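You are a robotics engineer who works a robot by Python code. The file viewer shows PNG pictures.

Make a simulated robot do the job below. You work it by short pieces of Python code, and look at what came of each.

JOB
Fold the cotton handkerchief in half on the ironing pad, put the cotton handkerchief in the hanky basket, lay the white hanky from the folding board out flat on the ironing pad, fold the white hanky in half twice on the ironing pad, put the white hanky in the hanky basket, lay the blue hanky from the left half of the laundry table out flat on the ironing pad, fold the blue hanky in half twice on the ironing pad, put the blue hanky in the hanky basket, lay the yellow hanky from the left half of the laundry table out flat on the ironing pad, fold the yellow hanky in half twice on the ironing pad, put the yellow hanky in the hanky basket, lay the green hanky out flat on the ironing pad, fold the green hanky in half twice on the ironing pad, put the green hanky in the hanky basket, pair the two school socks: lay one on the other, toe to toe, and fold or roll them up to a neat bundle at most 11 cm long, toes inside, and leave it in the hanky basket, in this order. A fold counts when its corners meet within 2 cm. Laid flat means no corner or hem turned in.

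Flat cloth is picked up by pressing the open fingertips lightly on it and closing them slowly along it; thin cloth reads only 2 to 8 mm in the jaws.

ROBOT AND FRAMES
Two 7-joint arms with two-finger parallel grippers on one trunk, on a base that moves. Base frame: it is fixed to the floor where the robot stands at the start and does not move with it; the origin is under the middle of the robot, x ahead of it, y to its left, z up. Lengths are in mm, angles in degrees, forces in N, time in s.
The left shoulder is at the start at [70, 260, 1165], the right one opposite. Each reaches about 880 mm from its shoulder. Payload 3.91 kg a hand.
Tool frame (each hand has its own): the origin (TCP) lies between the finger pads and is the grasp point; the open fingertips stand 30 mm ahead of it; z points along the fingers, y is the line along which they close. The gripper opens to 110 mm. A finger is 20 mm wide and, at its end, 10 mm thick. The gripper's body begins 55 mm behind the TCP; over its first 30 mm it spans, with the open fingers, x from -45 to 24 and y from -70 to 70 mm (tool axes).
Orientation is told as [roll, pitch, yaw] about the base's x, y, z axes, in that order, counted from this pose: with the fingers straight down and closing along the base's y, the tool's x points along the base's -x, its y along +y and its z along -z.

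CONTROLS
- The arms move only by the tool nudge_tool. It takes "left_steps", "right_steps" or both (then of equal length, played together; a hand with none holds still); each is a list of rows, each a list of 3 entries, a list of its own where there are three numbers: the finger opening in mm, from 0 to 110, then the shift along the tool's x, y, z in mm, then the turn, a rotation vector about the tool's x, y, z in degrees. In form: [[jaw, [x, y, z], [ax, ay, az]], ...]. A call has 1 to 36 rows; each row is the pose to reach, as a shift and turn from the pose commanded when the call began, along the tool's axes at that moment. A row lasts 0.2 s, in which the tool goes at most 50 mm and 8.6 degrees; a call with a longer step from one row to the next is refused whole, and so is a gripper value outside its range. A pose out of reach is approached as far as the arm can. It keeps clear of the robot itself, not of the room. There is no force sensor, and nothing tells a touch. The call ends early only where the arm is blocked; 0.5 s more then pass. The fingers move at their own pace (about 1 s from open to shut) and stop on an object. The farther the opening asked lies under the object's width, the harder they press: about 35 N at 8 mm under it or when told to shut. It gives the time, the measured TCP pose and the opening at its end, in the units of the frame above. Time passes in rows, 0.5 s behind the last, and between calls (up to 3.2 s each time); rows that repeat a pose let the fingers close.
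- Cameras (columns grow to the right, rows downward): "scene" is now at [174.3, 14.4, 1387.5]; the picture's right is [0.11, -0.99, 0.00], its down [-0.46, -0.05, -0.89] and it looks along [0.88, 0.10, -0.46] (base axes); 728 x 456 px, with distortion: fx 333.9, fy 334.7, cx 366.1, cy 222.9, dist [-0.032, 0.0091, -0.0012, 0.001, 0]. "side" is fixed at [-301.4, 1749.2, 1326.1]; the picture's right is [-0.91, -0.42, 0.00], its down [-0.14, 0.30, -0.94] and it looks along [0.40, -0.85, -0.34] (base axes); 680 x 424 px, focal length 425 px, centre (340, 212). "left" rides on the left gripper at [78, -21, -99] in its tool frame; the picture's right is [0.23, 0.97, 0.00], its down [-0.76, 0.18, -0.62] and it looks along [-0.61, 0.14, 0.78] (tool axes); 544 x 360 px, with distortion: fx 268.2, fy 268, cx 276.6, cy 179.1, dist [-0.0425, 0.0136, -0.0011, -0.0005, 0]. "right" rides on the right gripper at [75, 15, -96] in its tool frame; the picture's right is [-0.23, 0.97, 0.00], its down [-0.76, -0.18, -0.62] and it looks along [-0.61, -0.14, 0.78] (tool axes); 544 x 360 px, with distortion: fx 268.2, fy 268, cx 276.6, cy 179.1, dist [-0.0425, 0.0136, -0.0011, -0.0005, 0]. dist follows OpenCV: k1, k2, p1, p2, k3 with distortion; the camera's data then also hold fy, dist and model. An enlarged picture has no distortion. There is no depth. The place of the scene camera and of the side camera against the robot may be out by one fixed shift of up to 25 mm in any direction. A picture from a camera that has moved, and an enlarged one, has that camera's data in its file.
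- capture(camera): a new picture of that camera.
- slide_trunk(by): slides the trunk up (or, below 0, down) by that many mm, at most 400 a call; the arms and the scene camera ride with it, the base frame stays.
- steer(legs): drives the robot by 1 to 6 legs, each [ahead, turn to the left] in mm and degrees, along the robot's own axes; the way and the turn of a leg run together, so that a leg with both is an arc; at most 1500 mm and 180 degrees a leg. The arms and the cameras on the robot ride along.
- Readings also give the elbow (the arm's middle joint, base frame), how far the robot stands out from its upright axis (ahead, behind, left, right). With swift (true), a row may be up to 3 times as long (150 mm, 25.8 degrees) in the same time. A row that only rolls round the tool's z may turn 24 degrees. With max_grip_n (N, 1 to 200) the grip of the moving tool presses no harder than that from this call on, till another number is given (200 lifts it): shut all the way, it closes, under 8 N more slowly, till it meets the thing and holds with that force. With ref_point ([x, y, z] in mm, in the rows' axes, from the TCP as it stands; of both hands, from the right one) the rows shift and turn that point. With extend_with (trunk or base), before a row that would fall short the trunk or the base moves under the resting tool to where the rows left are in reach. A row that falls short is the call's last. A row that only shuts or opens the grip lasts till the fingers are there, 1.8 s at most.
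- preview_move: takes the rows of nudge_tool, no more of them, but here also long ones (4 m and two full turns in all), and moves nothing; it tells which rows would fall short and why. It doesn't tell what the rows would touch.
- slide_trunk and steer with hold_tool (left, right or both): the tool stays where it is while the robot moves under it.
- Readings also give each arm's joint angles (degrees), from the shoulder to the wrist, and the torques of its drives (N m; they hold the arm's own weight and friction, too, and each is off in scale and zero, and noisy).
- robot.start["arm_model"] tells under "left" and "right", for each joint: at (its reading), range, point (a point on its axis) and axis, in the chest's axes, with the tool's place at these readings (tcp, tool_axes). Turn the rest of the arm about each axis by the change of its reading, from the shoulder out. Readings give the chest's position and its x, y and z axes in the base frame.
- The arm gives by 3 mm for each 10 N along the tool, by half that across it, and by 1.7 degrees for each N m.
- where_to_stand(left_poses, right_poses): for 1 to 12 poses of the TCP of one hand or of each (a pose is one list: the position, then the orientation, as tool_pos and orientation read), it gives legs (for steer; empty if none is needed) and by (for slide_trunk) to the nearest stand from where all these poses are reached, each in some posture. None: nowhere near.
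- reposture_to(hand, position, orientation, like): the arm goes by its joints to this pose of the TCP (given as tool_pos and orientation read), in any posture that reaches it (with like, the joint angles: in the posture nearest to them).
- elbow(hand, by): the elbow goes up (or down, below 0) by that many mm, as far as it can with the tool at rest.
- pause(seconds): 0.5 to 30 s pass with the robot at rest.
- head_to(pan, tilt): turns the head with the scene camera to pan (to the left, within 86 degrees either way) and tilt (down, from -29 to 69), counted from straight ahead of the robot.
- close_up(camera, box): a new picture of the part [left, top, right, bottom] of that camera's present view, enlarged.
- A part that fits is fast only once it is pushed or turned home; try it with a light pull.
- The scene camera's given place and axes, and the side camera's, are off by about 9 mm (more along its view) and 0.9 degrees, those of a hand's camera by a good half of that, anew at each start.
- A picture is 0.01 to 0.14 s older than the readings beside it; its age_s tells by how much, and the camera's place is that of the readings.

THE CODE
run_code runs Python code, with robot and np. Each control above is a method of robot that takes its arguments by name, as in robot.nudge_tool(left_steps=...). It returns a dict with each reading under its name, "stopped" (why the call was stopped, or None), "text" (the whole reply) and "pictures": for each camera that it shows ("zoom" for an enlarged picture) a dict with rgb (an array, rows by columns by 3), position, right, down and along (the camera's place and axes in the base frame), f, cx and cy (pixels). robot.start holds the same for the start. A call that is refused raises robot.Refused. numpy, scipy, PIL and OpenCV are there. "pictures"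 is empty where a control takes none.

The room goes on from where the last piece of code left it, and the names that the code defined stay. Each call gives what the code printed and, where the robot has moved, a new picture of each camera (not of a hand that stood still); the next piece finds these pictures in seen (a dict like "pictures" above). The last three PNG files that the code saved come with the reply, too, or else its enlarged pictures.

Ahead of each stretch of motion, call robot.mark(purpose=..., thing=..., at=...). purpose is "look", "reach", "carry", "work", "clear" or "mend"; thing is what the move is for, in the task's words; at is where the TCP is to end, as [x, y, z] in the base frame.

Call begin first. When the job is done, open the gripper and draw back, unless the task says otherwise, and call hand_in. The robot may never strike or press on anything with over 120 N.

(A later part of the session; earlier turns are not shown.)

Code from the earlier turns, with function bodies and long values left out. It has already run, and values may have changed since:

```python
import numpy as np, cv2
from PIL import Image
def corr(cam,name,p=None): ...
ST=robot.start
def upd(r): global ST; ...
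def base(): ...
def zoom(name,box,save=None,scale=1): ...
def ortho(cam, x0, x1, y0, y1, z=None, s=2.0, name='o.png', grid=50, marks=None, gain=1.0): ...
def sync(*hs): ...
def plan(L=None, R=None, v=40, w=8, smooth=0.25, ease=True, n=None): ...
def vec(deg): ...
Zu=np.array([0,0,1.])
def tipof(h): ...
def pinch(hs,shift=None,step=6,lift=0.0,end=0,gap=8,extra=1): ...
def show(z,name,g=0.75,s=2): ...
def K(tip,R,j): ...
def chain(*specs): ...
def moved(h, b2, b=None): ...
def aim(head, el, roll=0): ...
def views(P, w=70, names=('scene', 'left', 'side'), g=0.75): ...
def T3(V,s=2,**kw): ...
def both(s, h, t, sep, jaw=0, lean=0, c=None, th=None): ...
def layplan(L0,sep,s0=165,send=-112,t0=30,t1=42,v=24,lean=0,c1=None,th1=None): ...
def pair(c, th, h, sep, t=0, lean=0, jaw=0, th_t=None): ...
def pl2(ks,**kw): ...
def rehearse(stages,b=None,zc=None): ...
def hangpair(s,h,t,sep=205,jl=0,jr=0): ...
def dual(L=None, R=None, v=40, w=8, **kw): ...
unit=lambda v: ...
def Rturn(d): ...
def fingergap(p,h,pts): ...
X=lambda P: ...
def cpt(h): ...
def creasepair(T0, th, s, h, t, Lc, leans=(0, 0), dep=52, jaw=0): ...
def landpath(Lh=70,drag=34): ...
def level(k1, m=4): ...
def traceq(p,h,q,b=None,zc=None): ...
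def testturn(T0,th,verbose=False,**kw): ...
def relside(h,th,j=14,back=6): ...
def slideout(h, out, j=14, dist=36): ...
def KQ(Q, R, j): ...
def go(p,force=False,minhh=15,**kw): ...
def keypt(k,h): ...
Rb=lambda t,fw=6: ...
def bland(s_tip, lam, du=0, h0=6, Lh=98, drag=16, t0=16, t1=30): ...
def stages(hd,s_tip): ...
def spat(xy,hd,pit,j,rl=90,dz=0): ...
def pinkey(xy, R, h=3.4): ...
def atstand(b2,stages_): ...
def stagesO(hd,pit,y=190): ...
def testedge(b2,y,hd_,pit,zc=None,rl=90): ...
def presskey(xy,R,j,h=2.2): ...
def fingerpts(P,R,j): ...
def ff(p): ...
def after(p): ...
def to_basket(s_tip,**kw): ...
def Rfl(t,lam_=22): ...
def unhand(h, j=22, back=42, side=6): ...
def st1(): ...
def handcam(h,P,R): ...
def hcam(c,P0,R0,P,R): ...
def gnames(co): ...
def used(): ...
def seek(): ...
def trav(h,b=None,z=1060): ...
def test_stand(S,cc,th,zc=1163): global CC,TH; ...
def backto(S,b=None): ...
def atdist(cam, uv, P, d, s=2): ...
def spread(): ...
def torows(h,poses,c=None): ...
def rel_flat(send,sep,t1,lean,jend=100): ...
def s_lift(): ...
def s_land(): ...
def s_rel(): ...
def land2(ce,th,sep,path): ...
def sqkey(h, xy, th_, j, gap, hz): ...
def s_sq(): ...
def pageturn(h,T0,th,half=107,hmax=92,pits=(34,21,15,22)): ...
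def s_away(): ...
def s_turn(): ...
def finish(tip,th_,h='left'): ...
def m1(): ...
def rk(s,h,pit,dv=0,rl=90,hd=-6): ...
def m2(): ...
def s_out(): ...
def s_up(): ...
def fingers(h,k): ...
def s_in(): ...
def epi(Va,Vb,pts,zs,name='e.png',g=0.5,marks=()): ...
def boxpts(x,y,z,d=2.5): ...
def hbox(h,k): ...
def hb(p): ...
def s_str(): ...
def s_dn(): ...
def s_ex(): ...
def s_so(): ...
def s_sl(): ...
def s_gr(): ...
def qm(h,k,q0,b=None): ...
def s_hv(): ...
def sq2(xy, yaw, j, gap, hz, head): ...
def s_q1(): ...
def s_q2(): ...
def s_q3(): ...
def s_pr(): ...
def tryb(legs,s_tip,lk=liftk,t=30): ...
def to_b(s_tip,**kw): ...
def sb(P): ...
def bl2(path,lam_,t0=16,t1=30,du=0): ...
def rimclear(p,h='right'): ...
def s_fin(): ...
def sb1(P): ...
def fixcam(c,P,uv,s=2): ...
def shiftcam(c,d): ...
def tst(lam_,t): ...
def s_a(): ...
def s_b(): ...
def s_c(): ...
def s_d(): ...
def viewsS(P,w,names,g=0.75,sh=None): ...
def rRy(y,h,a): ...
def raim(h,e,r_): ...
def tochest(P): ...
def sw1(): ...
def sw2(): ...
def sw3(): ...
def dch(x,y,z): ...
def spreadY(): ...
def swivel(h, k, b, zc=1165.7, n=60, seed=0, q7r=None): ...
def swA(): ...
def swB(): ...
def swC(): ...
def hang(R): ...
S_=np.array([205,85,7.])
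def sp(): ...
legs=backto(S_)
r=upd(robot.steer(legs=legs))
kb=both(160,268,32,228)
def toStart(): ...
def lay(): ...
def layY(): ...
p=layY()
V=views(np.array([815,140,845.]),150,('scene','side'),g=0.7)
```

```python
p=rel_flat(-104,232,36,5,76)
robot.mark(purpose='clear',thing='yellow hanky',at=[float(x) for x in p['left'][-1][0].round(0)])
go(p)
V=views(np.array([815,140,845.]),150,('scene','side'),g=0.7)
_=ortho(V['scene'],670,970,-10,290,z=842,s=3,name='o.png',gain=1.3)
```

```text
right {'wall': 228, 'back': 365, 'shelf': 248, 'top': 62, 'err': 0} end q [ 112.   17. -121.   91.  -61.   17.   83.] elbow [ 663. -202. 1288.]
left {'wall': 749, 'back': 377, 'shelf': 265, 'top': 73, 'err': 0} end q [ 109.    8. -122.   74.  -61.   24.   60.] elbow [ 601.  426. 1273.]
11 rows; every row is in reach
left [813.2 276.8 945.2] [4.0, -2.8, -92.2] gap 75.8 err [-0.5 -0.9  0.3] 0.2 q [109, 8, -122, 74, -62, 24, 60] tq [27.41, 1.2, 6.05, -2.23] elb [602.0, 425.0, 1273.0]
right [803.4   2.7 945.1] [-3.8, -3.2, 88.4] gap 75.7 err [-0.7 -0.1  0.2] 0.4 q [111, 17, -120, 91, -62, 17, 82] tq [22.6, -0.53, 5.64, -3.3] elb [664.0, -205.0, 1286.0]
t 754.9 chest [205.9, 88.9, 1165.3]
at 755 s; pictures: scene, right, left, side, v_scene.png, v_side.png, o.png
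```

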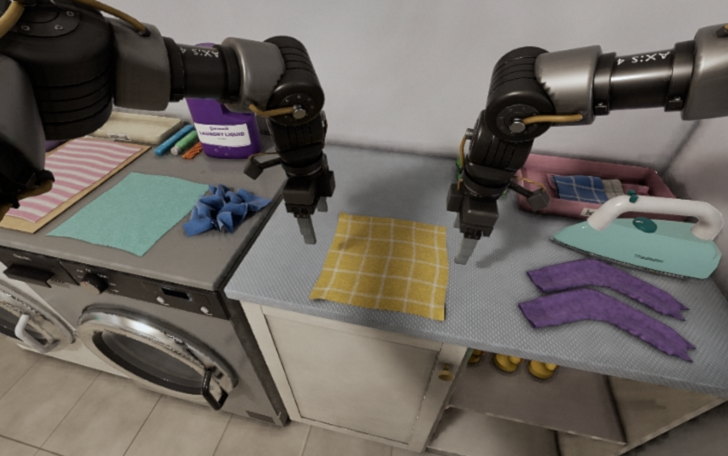

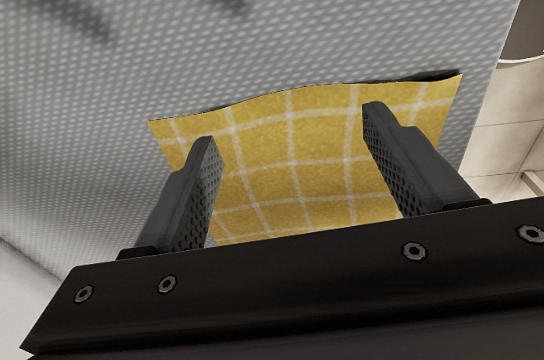

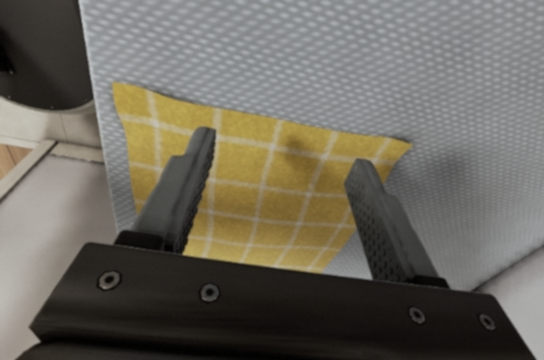

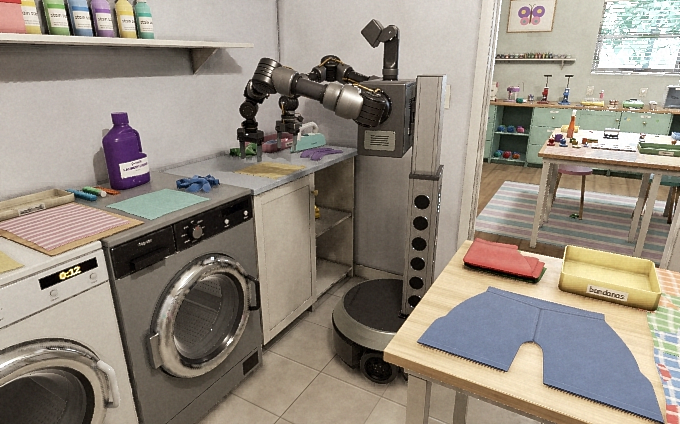

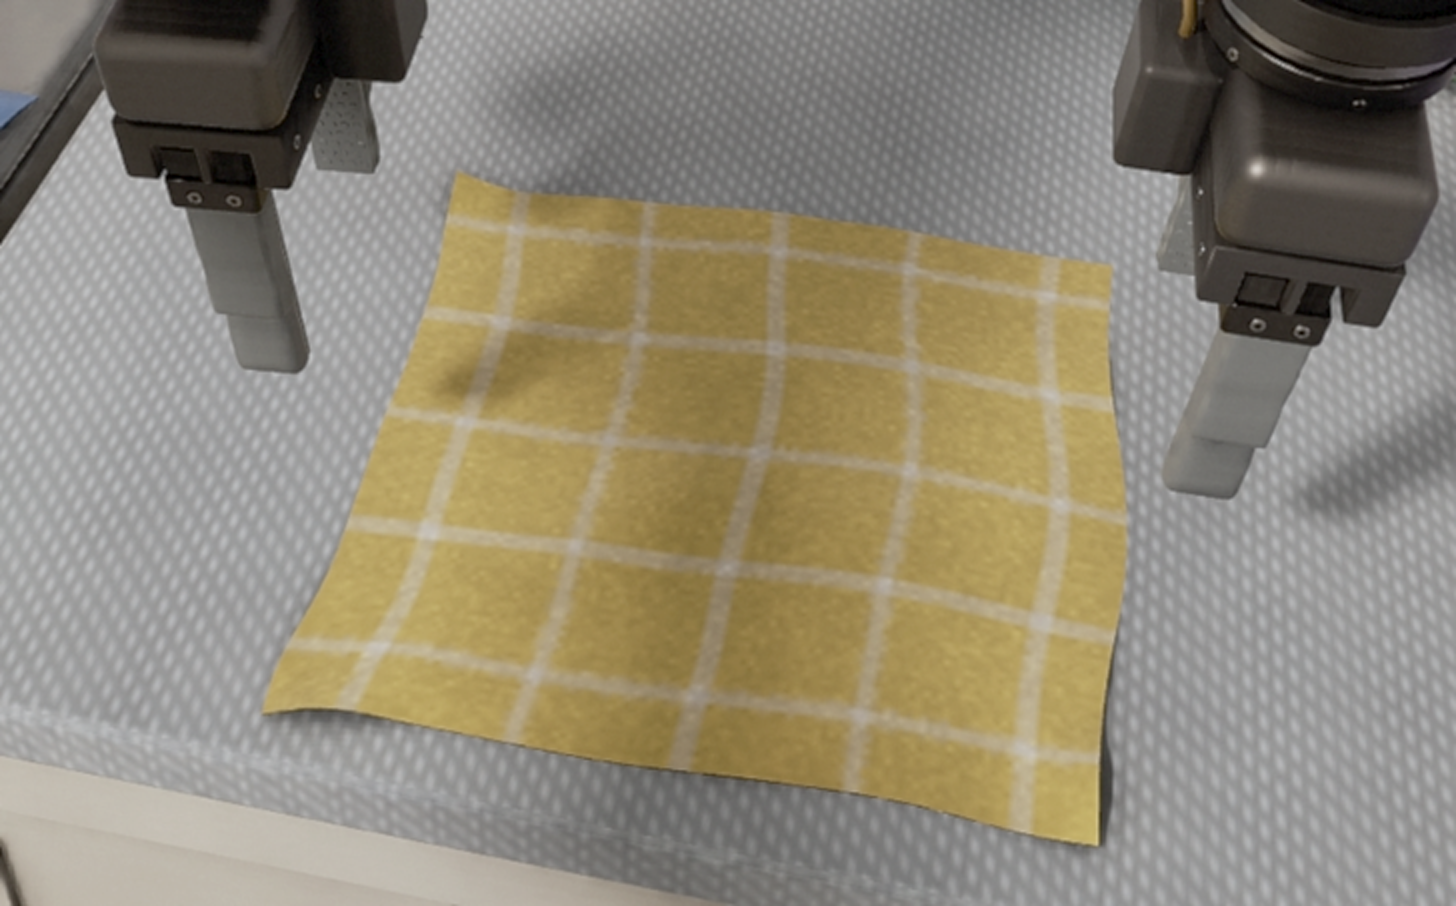

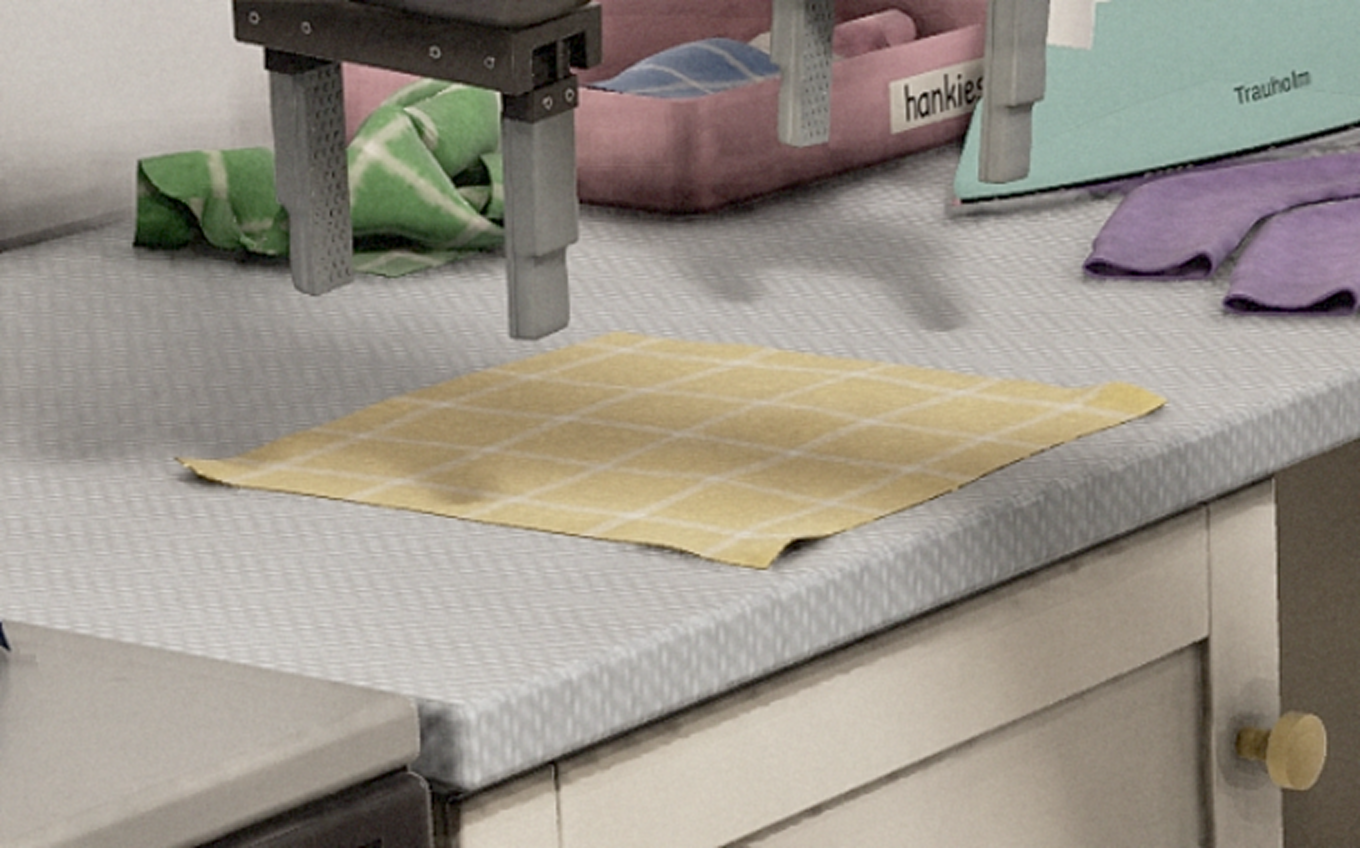

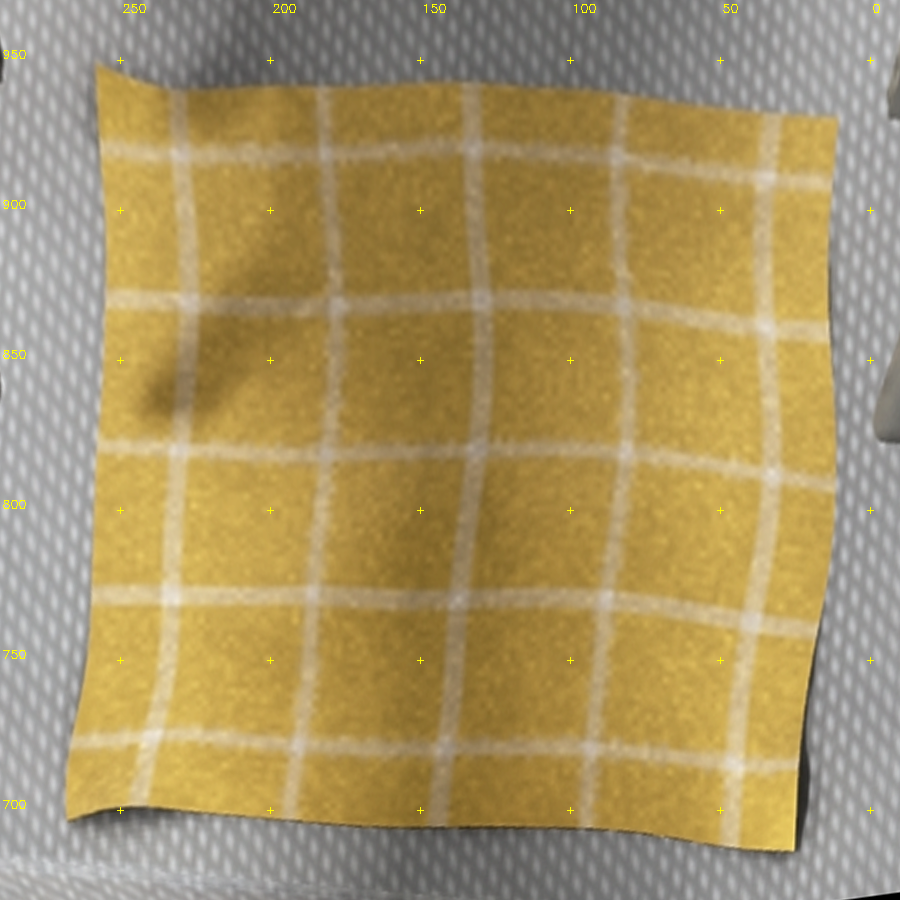

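```python
cl=corr(zoom('left',[90,50,430,275]),'left');cr=corr(zoom('right',[130,30,480,262]),'right')
_=ortho(cl,670,970,180,290,z=841.5,s=3,name='ol.png',gain=1.3);_=ortho(cr,670,970,-10,100,z=841.5,s=3,name='or.png',gain=1.5)
Image.fromarray(np.hstack([np.array(Image.open('ol.png')),np.array(Image.open('or.png'))])).save('o.png')
import os;os.remove('ol.png');os.remove('or.png')
mid=np.array([814.5,135.]);th=-3;sep=211
T0=np.array([752.,218]);th2=-8
u2=vec(th2);v2=vec(th2+90);c2=np.array([*T0,840.])
def s_pin(): return pl2([pair(mid,th,22,sep+4,jaw=76),pair(mid,th,5,sep,jaw=76),pair(mid,th,-0.5,sep,jaw=76)],v=22)
def s_lift(): return pl2([pair(mid,th,45,sep),pair(mid+[22,14],th-1,112,sep+1,t=5),pair(T0+u2[:2]*136,th2,108,sep+2,t=12)],v=26)
def s_land(): return pl2(land2(T0,th2,214,[(118,91,16),(88,80,22),(54,56,31),(22,27,39),(0,10,42)]),v=20)
def s_rel(): return chain(lambda:relside('right',th2),lambda:plan(R=[K((775,15,895),aim(0,-53,90),20),K((790,-70,945),aim(18,-58,90),30)],v=35))
def s_up(pits=(34,20,12)): return plan(L=[K(c2+v2*y*107+Zu*z,aim(th2,-pit,-rl),0) for (y,z,rl),pit in zip([(0.9,38,68),(0.55,76,38),(0,96,0)],pits)],v=24,w=8)
for b in[(206,89,6.9),(147,82,6.9),(125,79,6.9)]:
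    print('=====',b);atstand(np.array(b),[('pin',s_pin),('lift',s_lift),('land',s_land),('rel',s_rel),('up',s_up)])
```

```text
===== (206, 89, 6.9)
pin 6 rows, hh 111
left {'wall': 703, 'back': 364, 'shelf': 266, 'top': 80, 'err': 0} end q [ 100.   -3. -127.   61.  -61.   27.   57.] elbow [ 620.  359. 1215.]
right {'wall': 263, 'back': 359, 'shelf': 250, 'top': 80, 'err': 0} end q [ 103.    9. -124.   79.  -61.   18.   81.] elbow [ 680. -150. 1232.]
   left margin [62, 20, 20, 59, 22, 87, 113] err 0.2
   right margin [60, 32, 23, 55, 22, 96, 90] err 0.5
lift 11 rows, hh 111
left {'wall': 702, 'back': 307, 'shelf': 218, 'top': 87, 'err': 0} end q [ 109.    2. -130.   55.  -57.   30.   44.] elbow [ 607.  390. 1272.]
right {'wall': 294, 'back': 318, 'shelf': 226, 'top': 87, 'err': 0} end q [ 111.   -2. -123.   65.  -65.   21.   84.] elbow [ 657.  -78. 1287.]
   left margin [59, 21, 17, 53, 20, 84, 115] err 0.5
   right margin [57, 21, 23, 63, 18, 92, 88] err 0.3
land 11 rows, hh 113
left {'wall': 778, 'back': 317, 'shelf': 231, 'top': 31, 'err': 0} end q [ 101.   29. -127.  118.  -38.  -44.   61.] elbow [ 562.  557. 1215.]
right {'wall': 323, 'back': 328, 'shelf': 239, 'top': 38, 'err': 0} end q [ 105.  -16. -127.  108.  -79.  -27.  142.] elbow [ 639.    8. 1238.]
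   left margin [60, 28, 19, 26, 28, 71, 109] err 0.2
   right margin [59, 7, 20, 36, 5, 88, 30] err 0.2
rel 11 rows, hh 114
right {'wall': 127, 'back': 418, 'shelf': 292, 'top': 39, 'err': 0} end q [ 118.   36. -124.  124.  -54.  -21.   71.] elbow [ 619. -328. 1302.]
   right margin [52, 7, 18, 19, 4, 84, 24] err 0.3
up 14 rows, hh 218
left {'wall': 686, 'back': 503, 'shelf': 451, 'top': 31, 'err': 17} end q [  54.   24. -103.  125.   84.  -59. -172.] elbow [513. 515. 950.]
   left margin [69, 46, 0, 16, 0, 40, 0] err 16.9
===== (147, 82, 6.9)
pin 7 rows, hh 111
left {'wall': 680, 'back': 364, 'shelf': 294, 'top': 80, 'err': 1} end q [  93.  -16. -147.   27.  -58.   51.   46.] elbow [ 557.  275. 1160.]
right {'wall': 253, 'back': 359, 'shelf': 279, 'top': 80, 'err': 0} end q [ 100.    2. -130.   58.  -60.   29.   70.] elbow [ 620. -109. 1213.]
   left margin [62, 7, 0, 25, 22, 64, 114] err 0.7
   right margin [60, 25, 17, 56, 22, 86, 91] err 0.3
lift 11 rows, hh 111
left {'wall': 678, 'back': 307, 'shelf': 239, 'top': 87, 'err': 14} end q [  99.  -11. -147.   18.  -55.   54.   35.] elbow [ 561.  307. 1200.]
right {'wall': 306, 'back': 318, 'shelf': 238, 'top': 87, 'err': 0} end q [ 106.  -13. -138.   36.  -63.   39.   71.] elbow [ 588.  -19. 1241.]
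   left margin [66, 7, 0, 16, 22, 61, 126] err 14.4
   right margin [60, 10, 9, 34, 19, 76, 101] err 0.3
land 11 rows, hh 113
left {'wall': 744, 'back': 317, 'shelf': 242, 'top': 31, 'err': 145} end q [ 87.  -3. -74.   2. -80.  -7. -16.] elbow [ 564.  346. 1152.]
right {'wall': 320, 'back': 328, 'shelf': 253, 'top': 38, 'err': 0} end q [ 102.  -11. -125.   97.  -74.  -28.  125.] elbow [ 596.  -30. 1224.]
   left margin [71, 12, 0, 0, 4, 63, 138] err 145.3
   right margin [63, 12, 16, 41, 10, 85, 47] err 0.3
rel 11 rows, hh 114
right {'wall': 131, 'back': 418, 'shelf': 336, 'top': 39, 'err': 0} end q [ 117.   34. -125.  111.  -49.  -15.   62.] elbow [ 570. -319. 1297.]
   right margin [53, 12, 21, 33, 8, 84, 42] err 0.4
up 14 rows, hh 218
left {'wall': 686, 'back': 406, 'shelf': 289, 'top': -55, 'err': 239} end q [  67.    6.  -29.    2.  -68.   34. -172.] elbow [ 539.  415. 1044.]
   left margin [83, 20, 73, 0, 4, 81, 0] err 239.5
===== (125, 79, 6.9)
pin 7 rows, hh 111
left {'wall': 692, 'back': 364, 'shelf': 306, 'top': 80, 'err': 20} end q [  97.  -12. -147.   36.  -47.   49.   57.] elbow [ 539.  295. 1183.]
right {'wall': 250, 'back': 359, 'shelf': 286, 'top': 80, 'err': 0} end q [  98.   -3. -134.   46.  -60.   36.   65.] elbow [ 594.  -85. 1198.]
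   left margin [62, 11, 0, 32, 22, 64, 115] err 20.2
   right margin [60, 20, 13, 44, 22, 79, 91] err 0.3
lift 11 rows, hh 111
left {'wall': 689, 'back': 307, 'shelf': 256, 'top': 87, 'err': 30} end q [ 105.   -5. -147.   35.  -40.   47.   50.] elbow [ 536.  338. 1235.]
right {'wall': 315, 'back': 318, 'shelf': 239, 'top': 87, 'err': 9} end q [ 105.  -15. -147.   32.  -55.   47.   76.] elbow [ 564.  -13. 1232.]
   left margin [64, 10, 0, 33, 33, 61, 116] err 29.9
   right margin [62, 7, 0, 25, 19, 67, 96] err 9.0
land 11 rows, hh 113
left {'wall': 766, 'back': 317, 'shelf': 261, 'top': 31, 'err': 18} end q [ 104.   23. -135.  102.  -27.  -30.   55.] elbow [ 496.  515. 1233.]
right {'wall': 322, 'back': 328, 'shelf': 253, 'top': 38, 'err': 0} end q [ 103.  -11. -129.   93.  -69.  -26.  121.] elbow [ 572.  -30. 1230.]
   left margin [61, 18, 0, 33, 41, 70, 115] err 17.6
   right margin [62, 7, 1, 31, 15, 71, 51] err 0.2
rel 11 rows, hh 114
right {'wall': 147, 'back': 418, 'shelf': 341, 'top': 39, 'err': 0} end q [ 119.   30. -132.  106.  -43.  -11.   61.] elbow [ 550. -302. 1311.]
   right margin [51, 12, 15, 37, 14, 86, 47] err 0.5
up 14 rows, hh 218
left {'wall': 686, 'back': 503, 'shelf': 480, 'top': 31, 'err': 0} end q [  94.   13. -147.  112.   61.  -75.  -99.] elbow [ 525.  459. 1166.]
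   left margin [63, 36, 0, 30, 23, 40, 73] err 0.5
at 755 s; pictures: o.png
```

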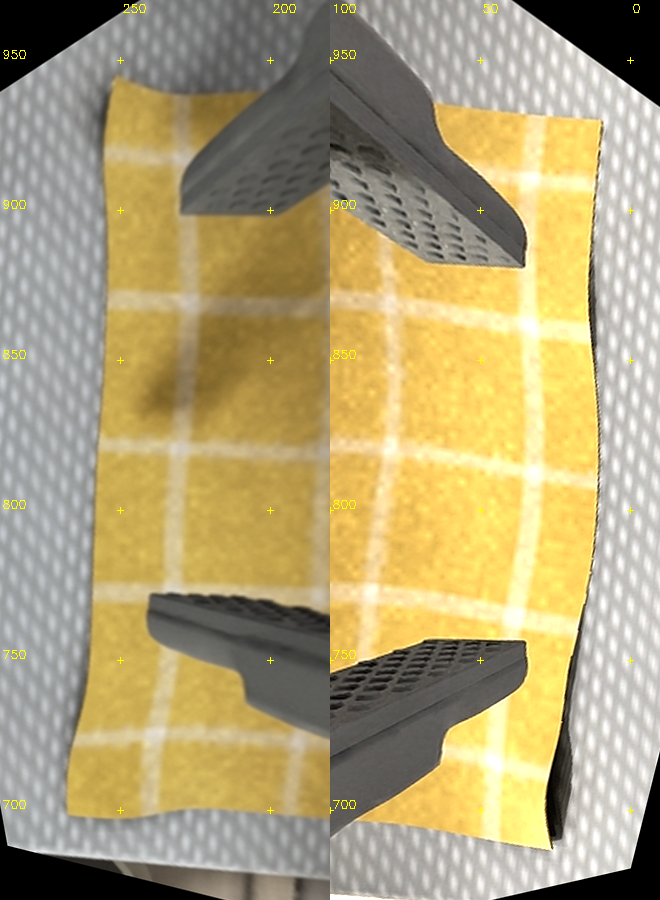

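```python
mid=np.array([816.0,134.]);th=-2.7;sep=211
p=s_pin()
robot.mark(purpose='reach',thing='yellow hanky: ends of its midline',at=[float(x) for x in p['left'][-1][0].round(0)])
go(p)
robot.mark(purpose='work',thing='yellow hanky: first fold',at=[float(x) for x in p['left'][-1][0].round(0)])
go(pinch(['left','right'],step=7,end=20,extra=0))
V=views(np.array([815,140,855.]),140,('scene','side'),g=0.7)
cr=corr(zoom('right',[190,50,400,190]),'right');show(cr,'r.png',0.7,2)
```

```text
left {'wall': 702, 'back': 363, 'shelf': 266, 'top': 80, 'err': 0} end q [ 100.   -3. -127.   60.  -61.   27.   57.] elbow [ 621.  358. 1215.]
right {'wall': 262, 'back': 356, 'shelf': 250, 'top': 80, 'err': 0} end q [ 103.    9. -124.   79.  -61.   18.   80.] elbow [ 680. -150. 1231.]
6 rows; every row is in reach
left [820.1 238.9 871.4] [0.2, -0.2, -92.5] gap 75.7 err [-0.9 -0.5  1.9] 0.3 q [100, -2, -126, 60, -62, 26, 57] tq [25.06, 1.05, 5.39, -2.16] elb [621.0, 360.0, 1214.0]
right [810.9  28.8 871.5] [-0.1, -0.1, 87.1] gap 75.7 err [-0.1  0.2  2. ] 0.2 q [103, 9, -124, 79, -60, 18, 81] tq [21.71, -0.4, 4.89, -2.53] elb [680.0, -150.0, 1233.0]
t 756.5 chest [205.3, 88.8, 1165.6]
left {'wall': 702, 'back': 363, 'shelf': 289, 'top': 80, 'err': 0} end q [ 100.   -3. -126.   60.  -62.   27.   56.] elbow [ 620.  358. 1213.]
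right {'wall': 296, 'back': 356, 'shelf': 278, 'top': 80, 'err': 0} end q [ 103.    9. -124.   78.  -60.   19.   80.] elbow [ 679. -149. 1232.]
8 rows; every row is in reach
left [820.  238.9 871.3] [0.1, 0.0, -92.5] gap 20.5 err [-1.  -0.5  1.8] 0.2 q [100, -2, -126, 60, -62, 26, 57] tq [25.14, 1.67, 4.53, -2.2] elb [621.0, 359.0, 1214.0]
right [811.   28.4 871.5] [-0.2, -0.2, 87.1] gap 19.6 err [-0.  -0.2  2. ] 0.3 q [103, 9, -124, 79, -60, 18, 81] tq [22.04, 0.4, 4.85, -2.89] elb [680.0, -151.0, 1232.0]
t 771.7 chest [205.2, 88.9, 1165.4]
at 772 s; pictures: scene, right, left, side, v_scene.png, v_side.png, r.png
```

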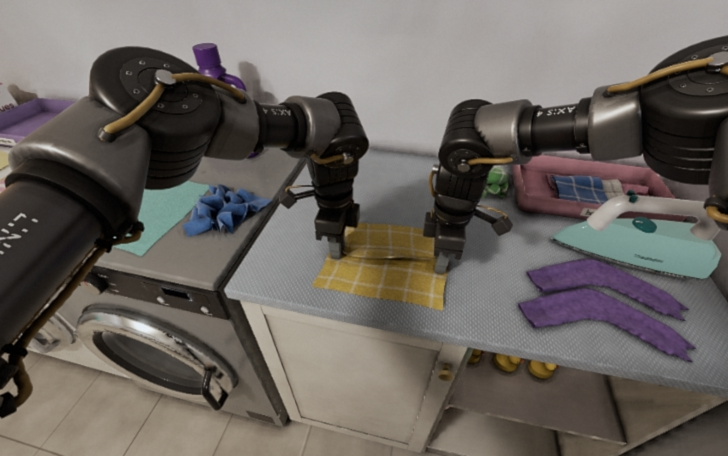

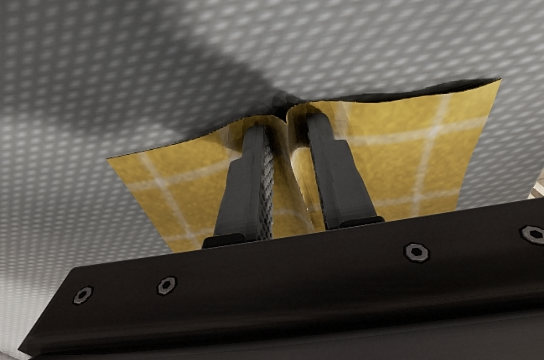

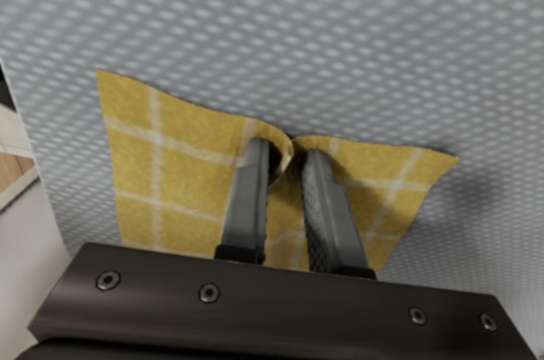

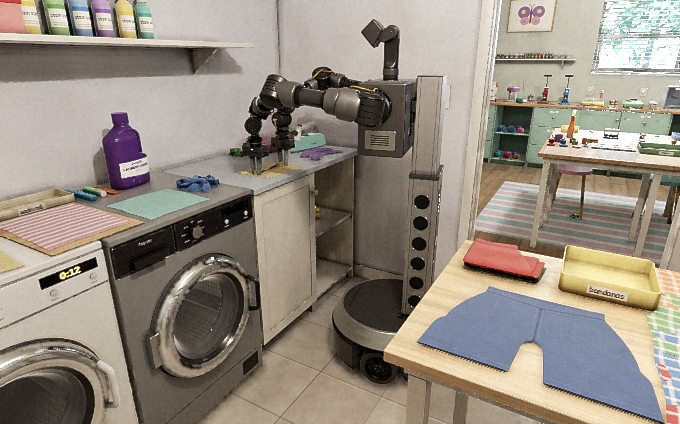

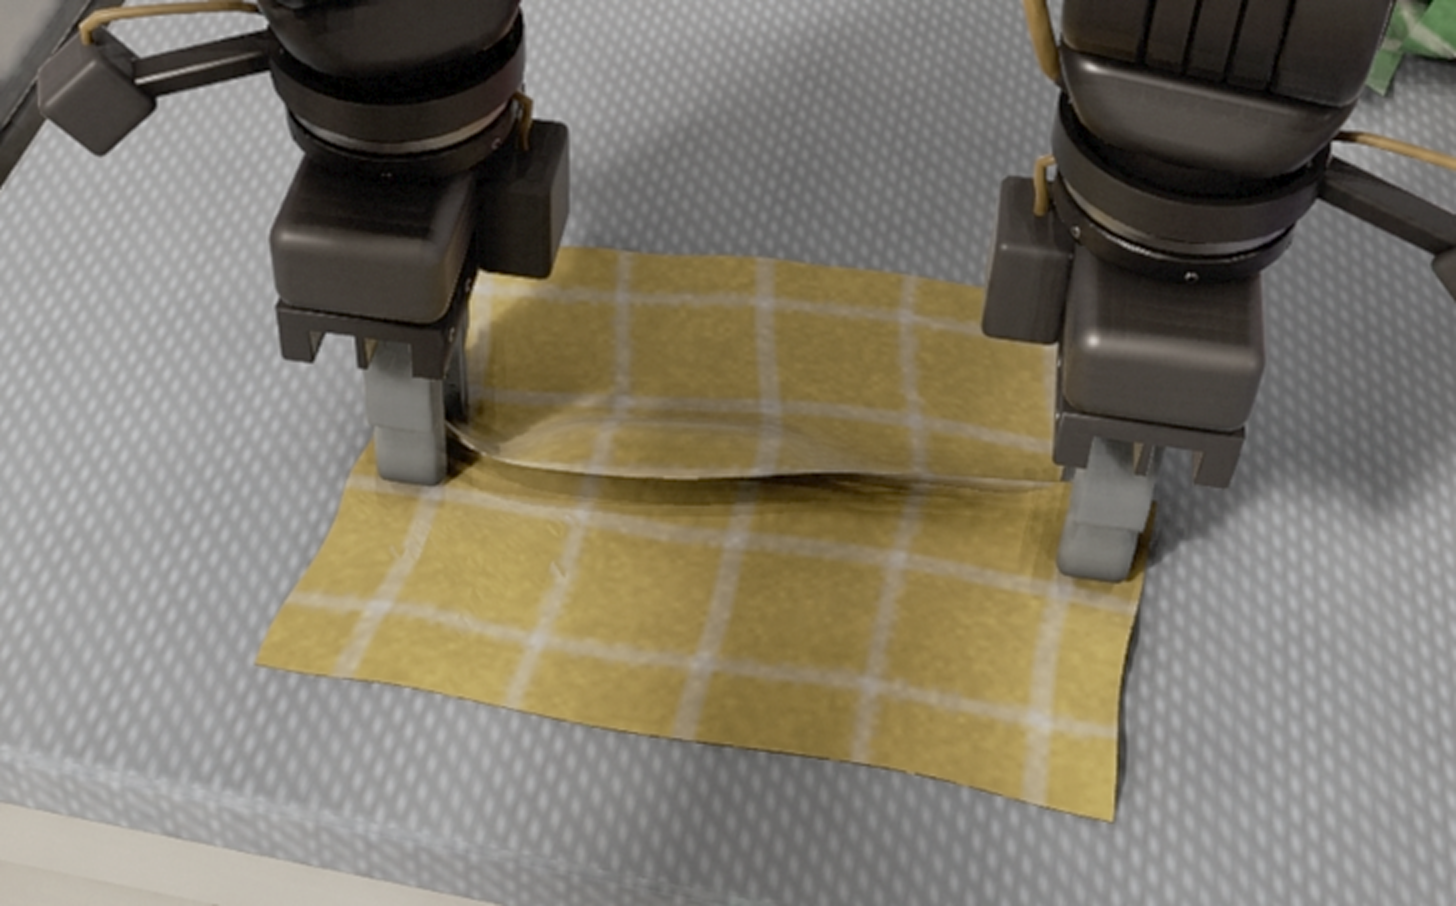

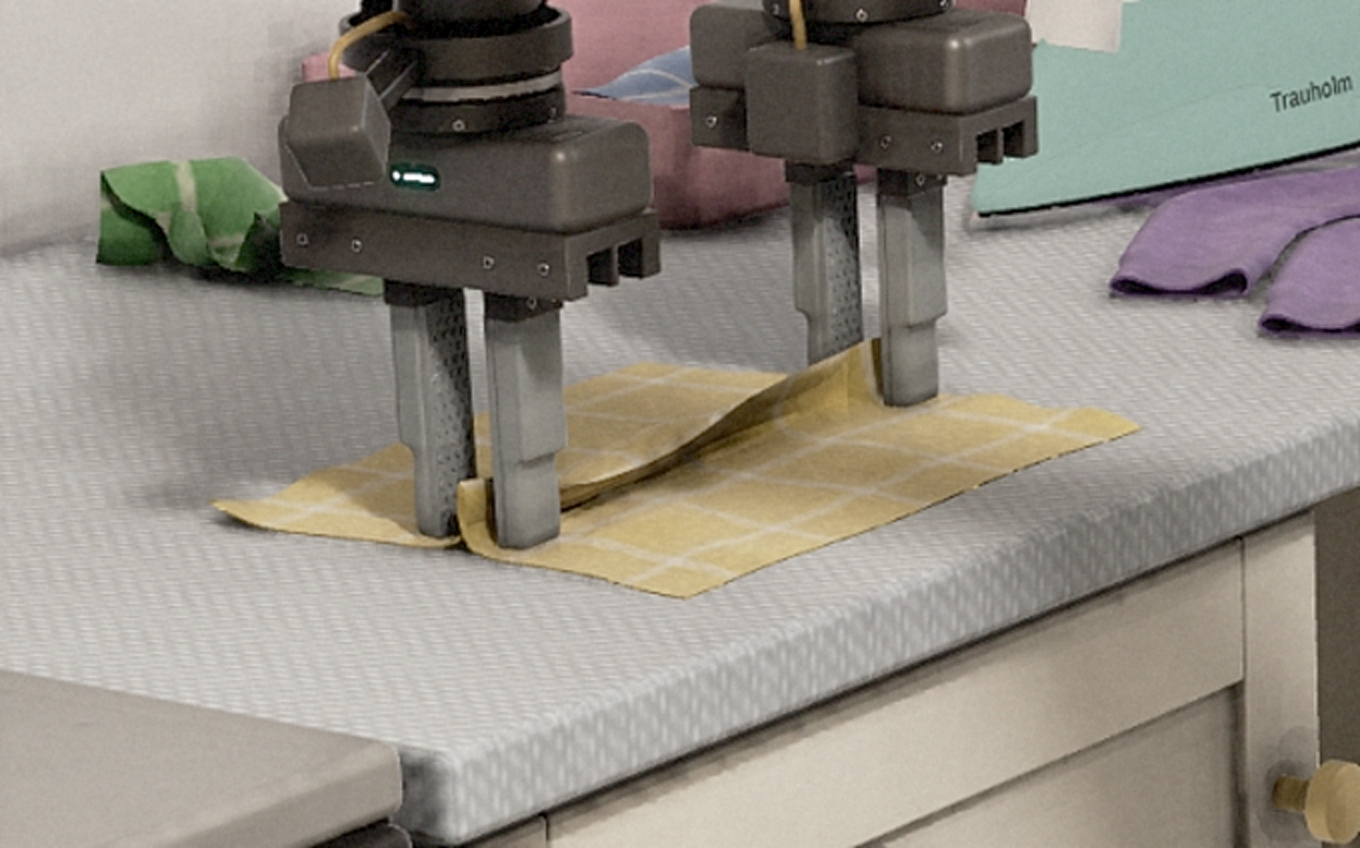

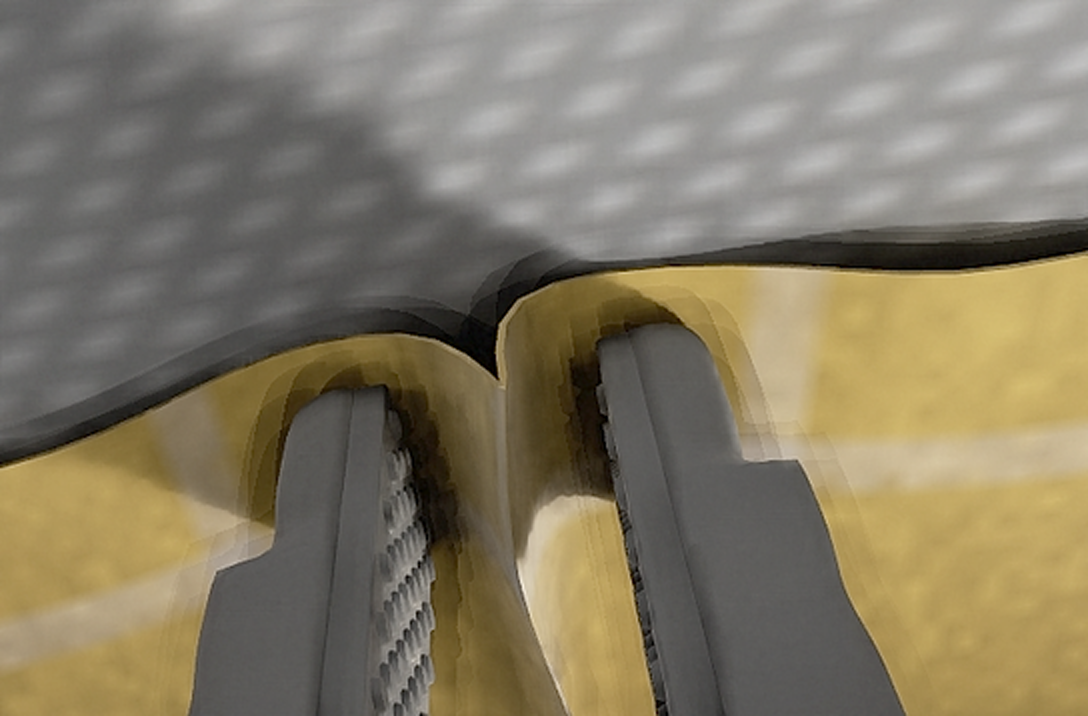

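```python
go(pinch(['left','right'],step=10,end=0,extra=0))
print(ST['left_finger_gap'],ST['right_finger_gap'])
assert min(ST['left_finger_gap'],ST['right_finger_gap'])>1.5
rehearse([('lift',s_lift),('land',s_land)])
go(s_lift())
V=views(np.array([885,200,910.]),130,('scene','side'),g=0.7)
```

```text
left {'wall': 702, 'back': 363, 'shelf': 289, 'top': 80, 'err': 0} end q [ 100.   -3. -126.   60.  -62.   26.   56.] elbow [ 620.  358. 1212.]
right {'wall': 296, 'back': 356, 'shelf': 278, 'top': 80, 'err': 0} end q [ 103.    9. -124.   78.  -61.   18.   80.] elbow [ 679. -149. 1231.]
2 rows; every row is in reach
left [820.6 239.  871.2] [0.2, -0.1, -92.5] gap 2.2 err [-0.4 -0.4  1.7] 0.3 q [100, -2, -126, 60, -62, 26, 57] tq [25.42, 0.8, 5.34, -3.15] elb [621.0, 359.0, 1214.0]
right [810.9  28.8 871.5] [0.0, -0.2, 87.2] gap 2.2 err [-0.1  0.2  2. ] 0.2 q [103, 9, -124, 79, -61, 18, 80] tq [21.92, -0.49, 4.55, -2.56] elb [680.0, -151.0, 1232.0]
t 774.3 chest [205.2, 88.8, 1165.4]
2.2 2.2
lift 9 rows, hh 111
left {'wall': 701, 'back': 307, 'shelf': 218, 'top': 94, 'err': 0} end q [ 109.    2. -129.   54.  -58.   30.   43.] elbow [ 607.  389. 1270.]
right {'wall': 294, 'back': 318, 'shelf': 225, 'top': 94, 'err': 0} end q [ 111.   -2. -123.   65.  -66.   21.   83.] elbow [ 656.  -77. 1286.]
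   left margin [59, 21, 18, 52, 19, 85, 116] err 0.5
   right margin [57, 21, 23, 63, 18, 92, 89] err 0.1
land 11 rows, hh 113
left {'wall': 778, 'back': 317, 'shelf': 230, 'top': 31, 'err': 0} end q [ 101.   29. -126.  118.  -39.  -44.   61.] elbow [ 561.  559. 1211.]
right {'wall': 323, 'back': 328, 'shelf': 239, 'top': 38, 'err': 0} end q [ 105.  -16. -127.  108.  -79.  -27.  142.] elbow [ 638.    8. 1238.]
   left margin [61, 28, 20, 26, 27, 71, 110] err 0.2
   right margin [59, 7, 20, 36, 5, 88, 30] err 0.2
left {'wall': 701, 'back': 307, 'shelf': 218, 'top': 94, 'err': 0} end q [ 109.    2. -129.   54.  -58.   30.   43.] elbow [ 607.  389. 1270.]
right {'wall': 294, 'back': 318, 'shelf': 225, 'top': 94, 'err': 0} end q [ 111.   -2. -123.   65.  -66.   21.   83.] elbow [ 656.  -77. 1286.]
9 rows; every row is in reach
left [895.6 305.9 977.6] [12.0, -0.1, -97.8] gap 2.2 err [0.3 0.5 0.3] 0.2 q [109, 3, -128, 54, -60, 29, 42] tq [29.13, 1.35, 5.19, -3.4] elb [608.0, 392.0, 1268.0]
right [865.8  94.5 977.4] [-12.0, -0.1, 81.9] gap 2.2 err [0.1 0.  0.1] 0.1 q [111, -2, -123, 66, -66, 21, 84] tq [25.3, 2.46, 4.61, -4.25] elb [657.0, -79.0, 1287.0]
t 776.5 chest [206.4, 88.8, 1164.7]
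at 778 s; pictures: scene, right, left, side, v_scene.png, v_side.png
```

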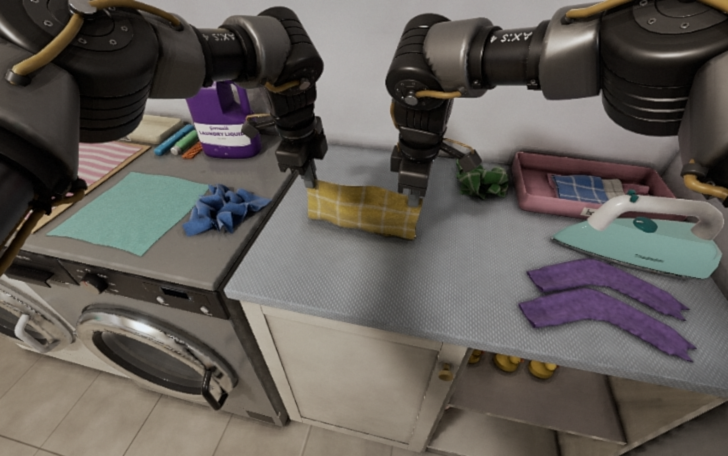

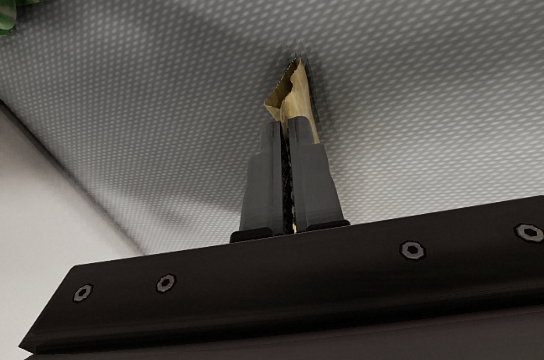

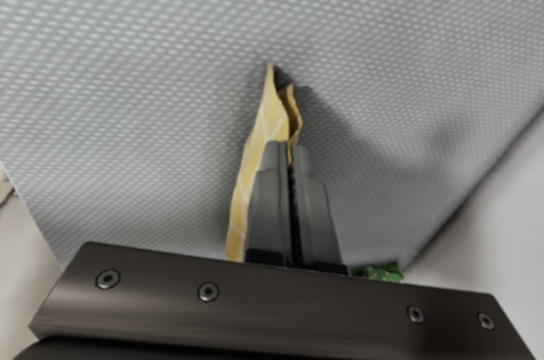

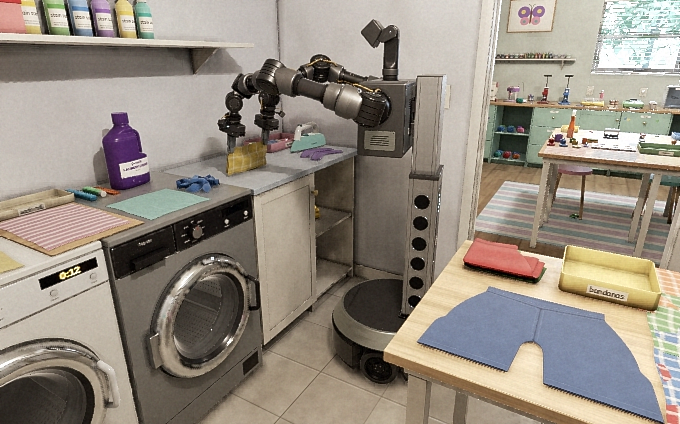

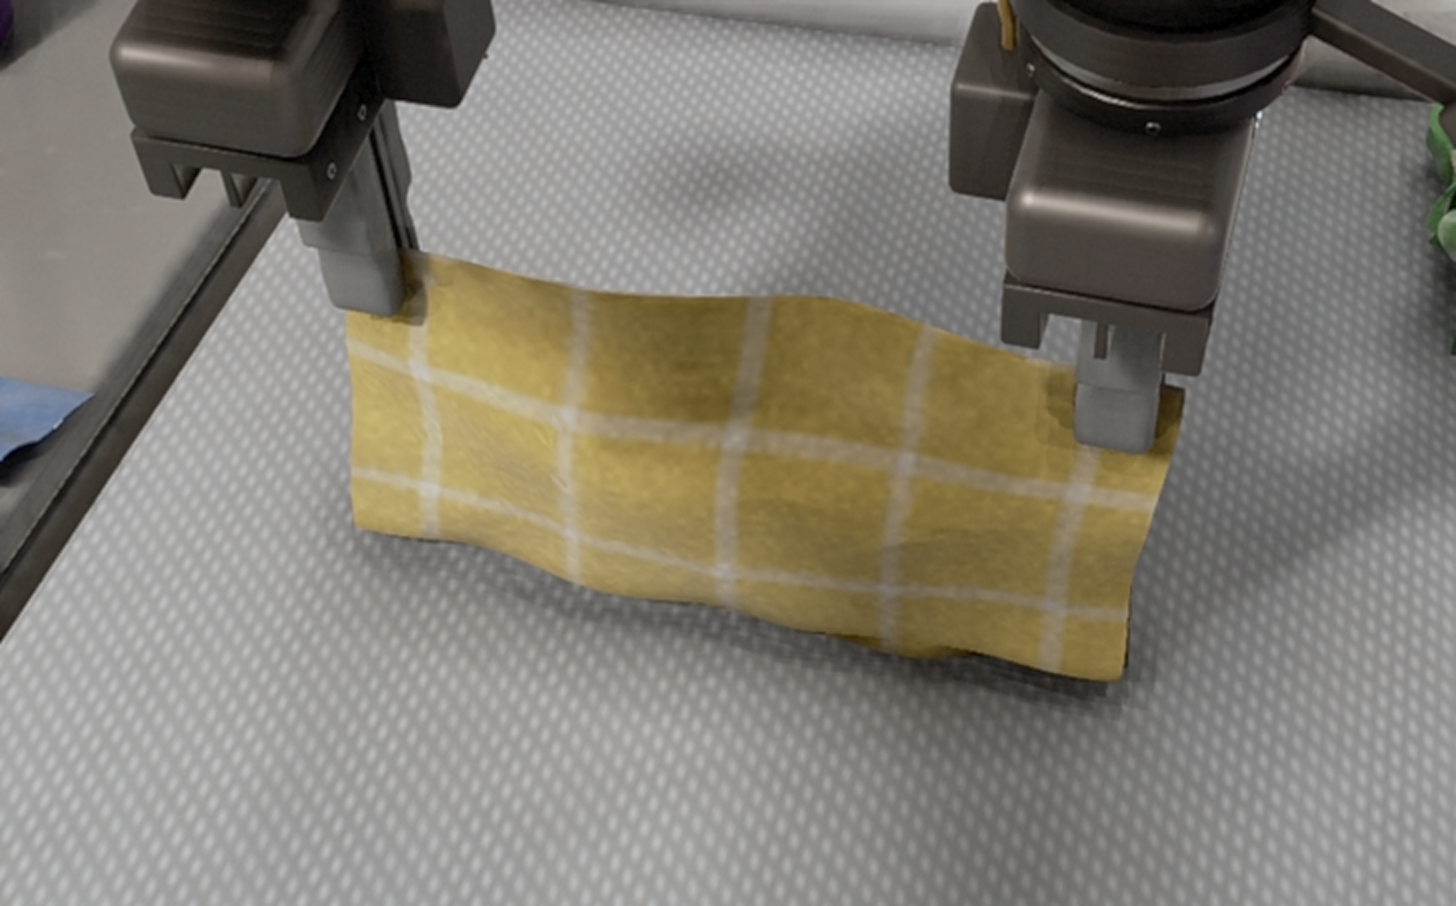

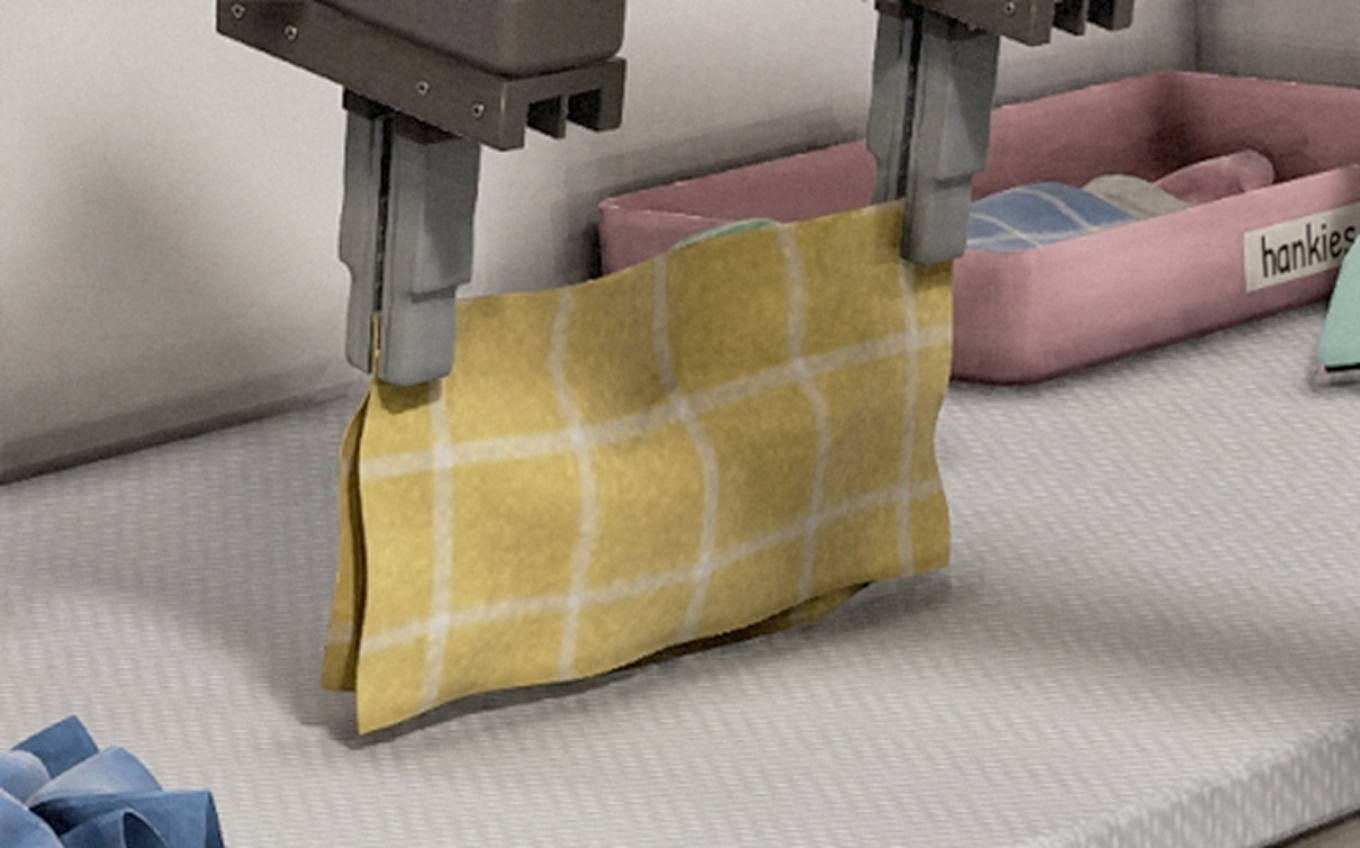

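```python
cl=corr(zoom('left',[215,50,355,143]),'left');show(cl,'l.png',0.6,2);V['left']=cl
cr=corr(zoom('right',[220,45,360,138]),'right');show(cr,'r.png',0.6,2);V['right']=cr
print(tipof('left').round(1),tipof('right').round(1))
print(T3(V,scene=(358,528),side=(358,735)),T3(V,scene=(1118,682),side=(949,566)),T3(V,scene=(410,250),side=(460,297)))
```

```text
[901.5 304.5 948. ] [871.9  93.6 948. ]
(array([912.7, 324.4, 845.2]), [0.8, 0.8]) (array([875.4,  82.9, 846.6]), [0.3, 0.3]) (array([891.2, 290.6, 968.2]), [0.4, 0.4])
at 778 s; pictures: l.png, r.png
```

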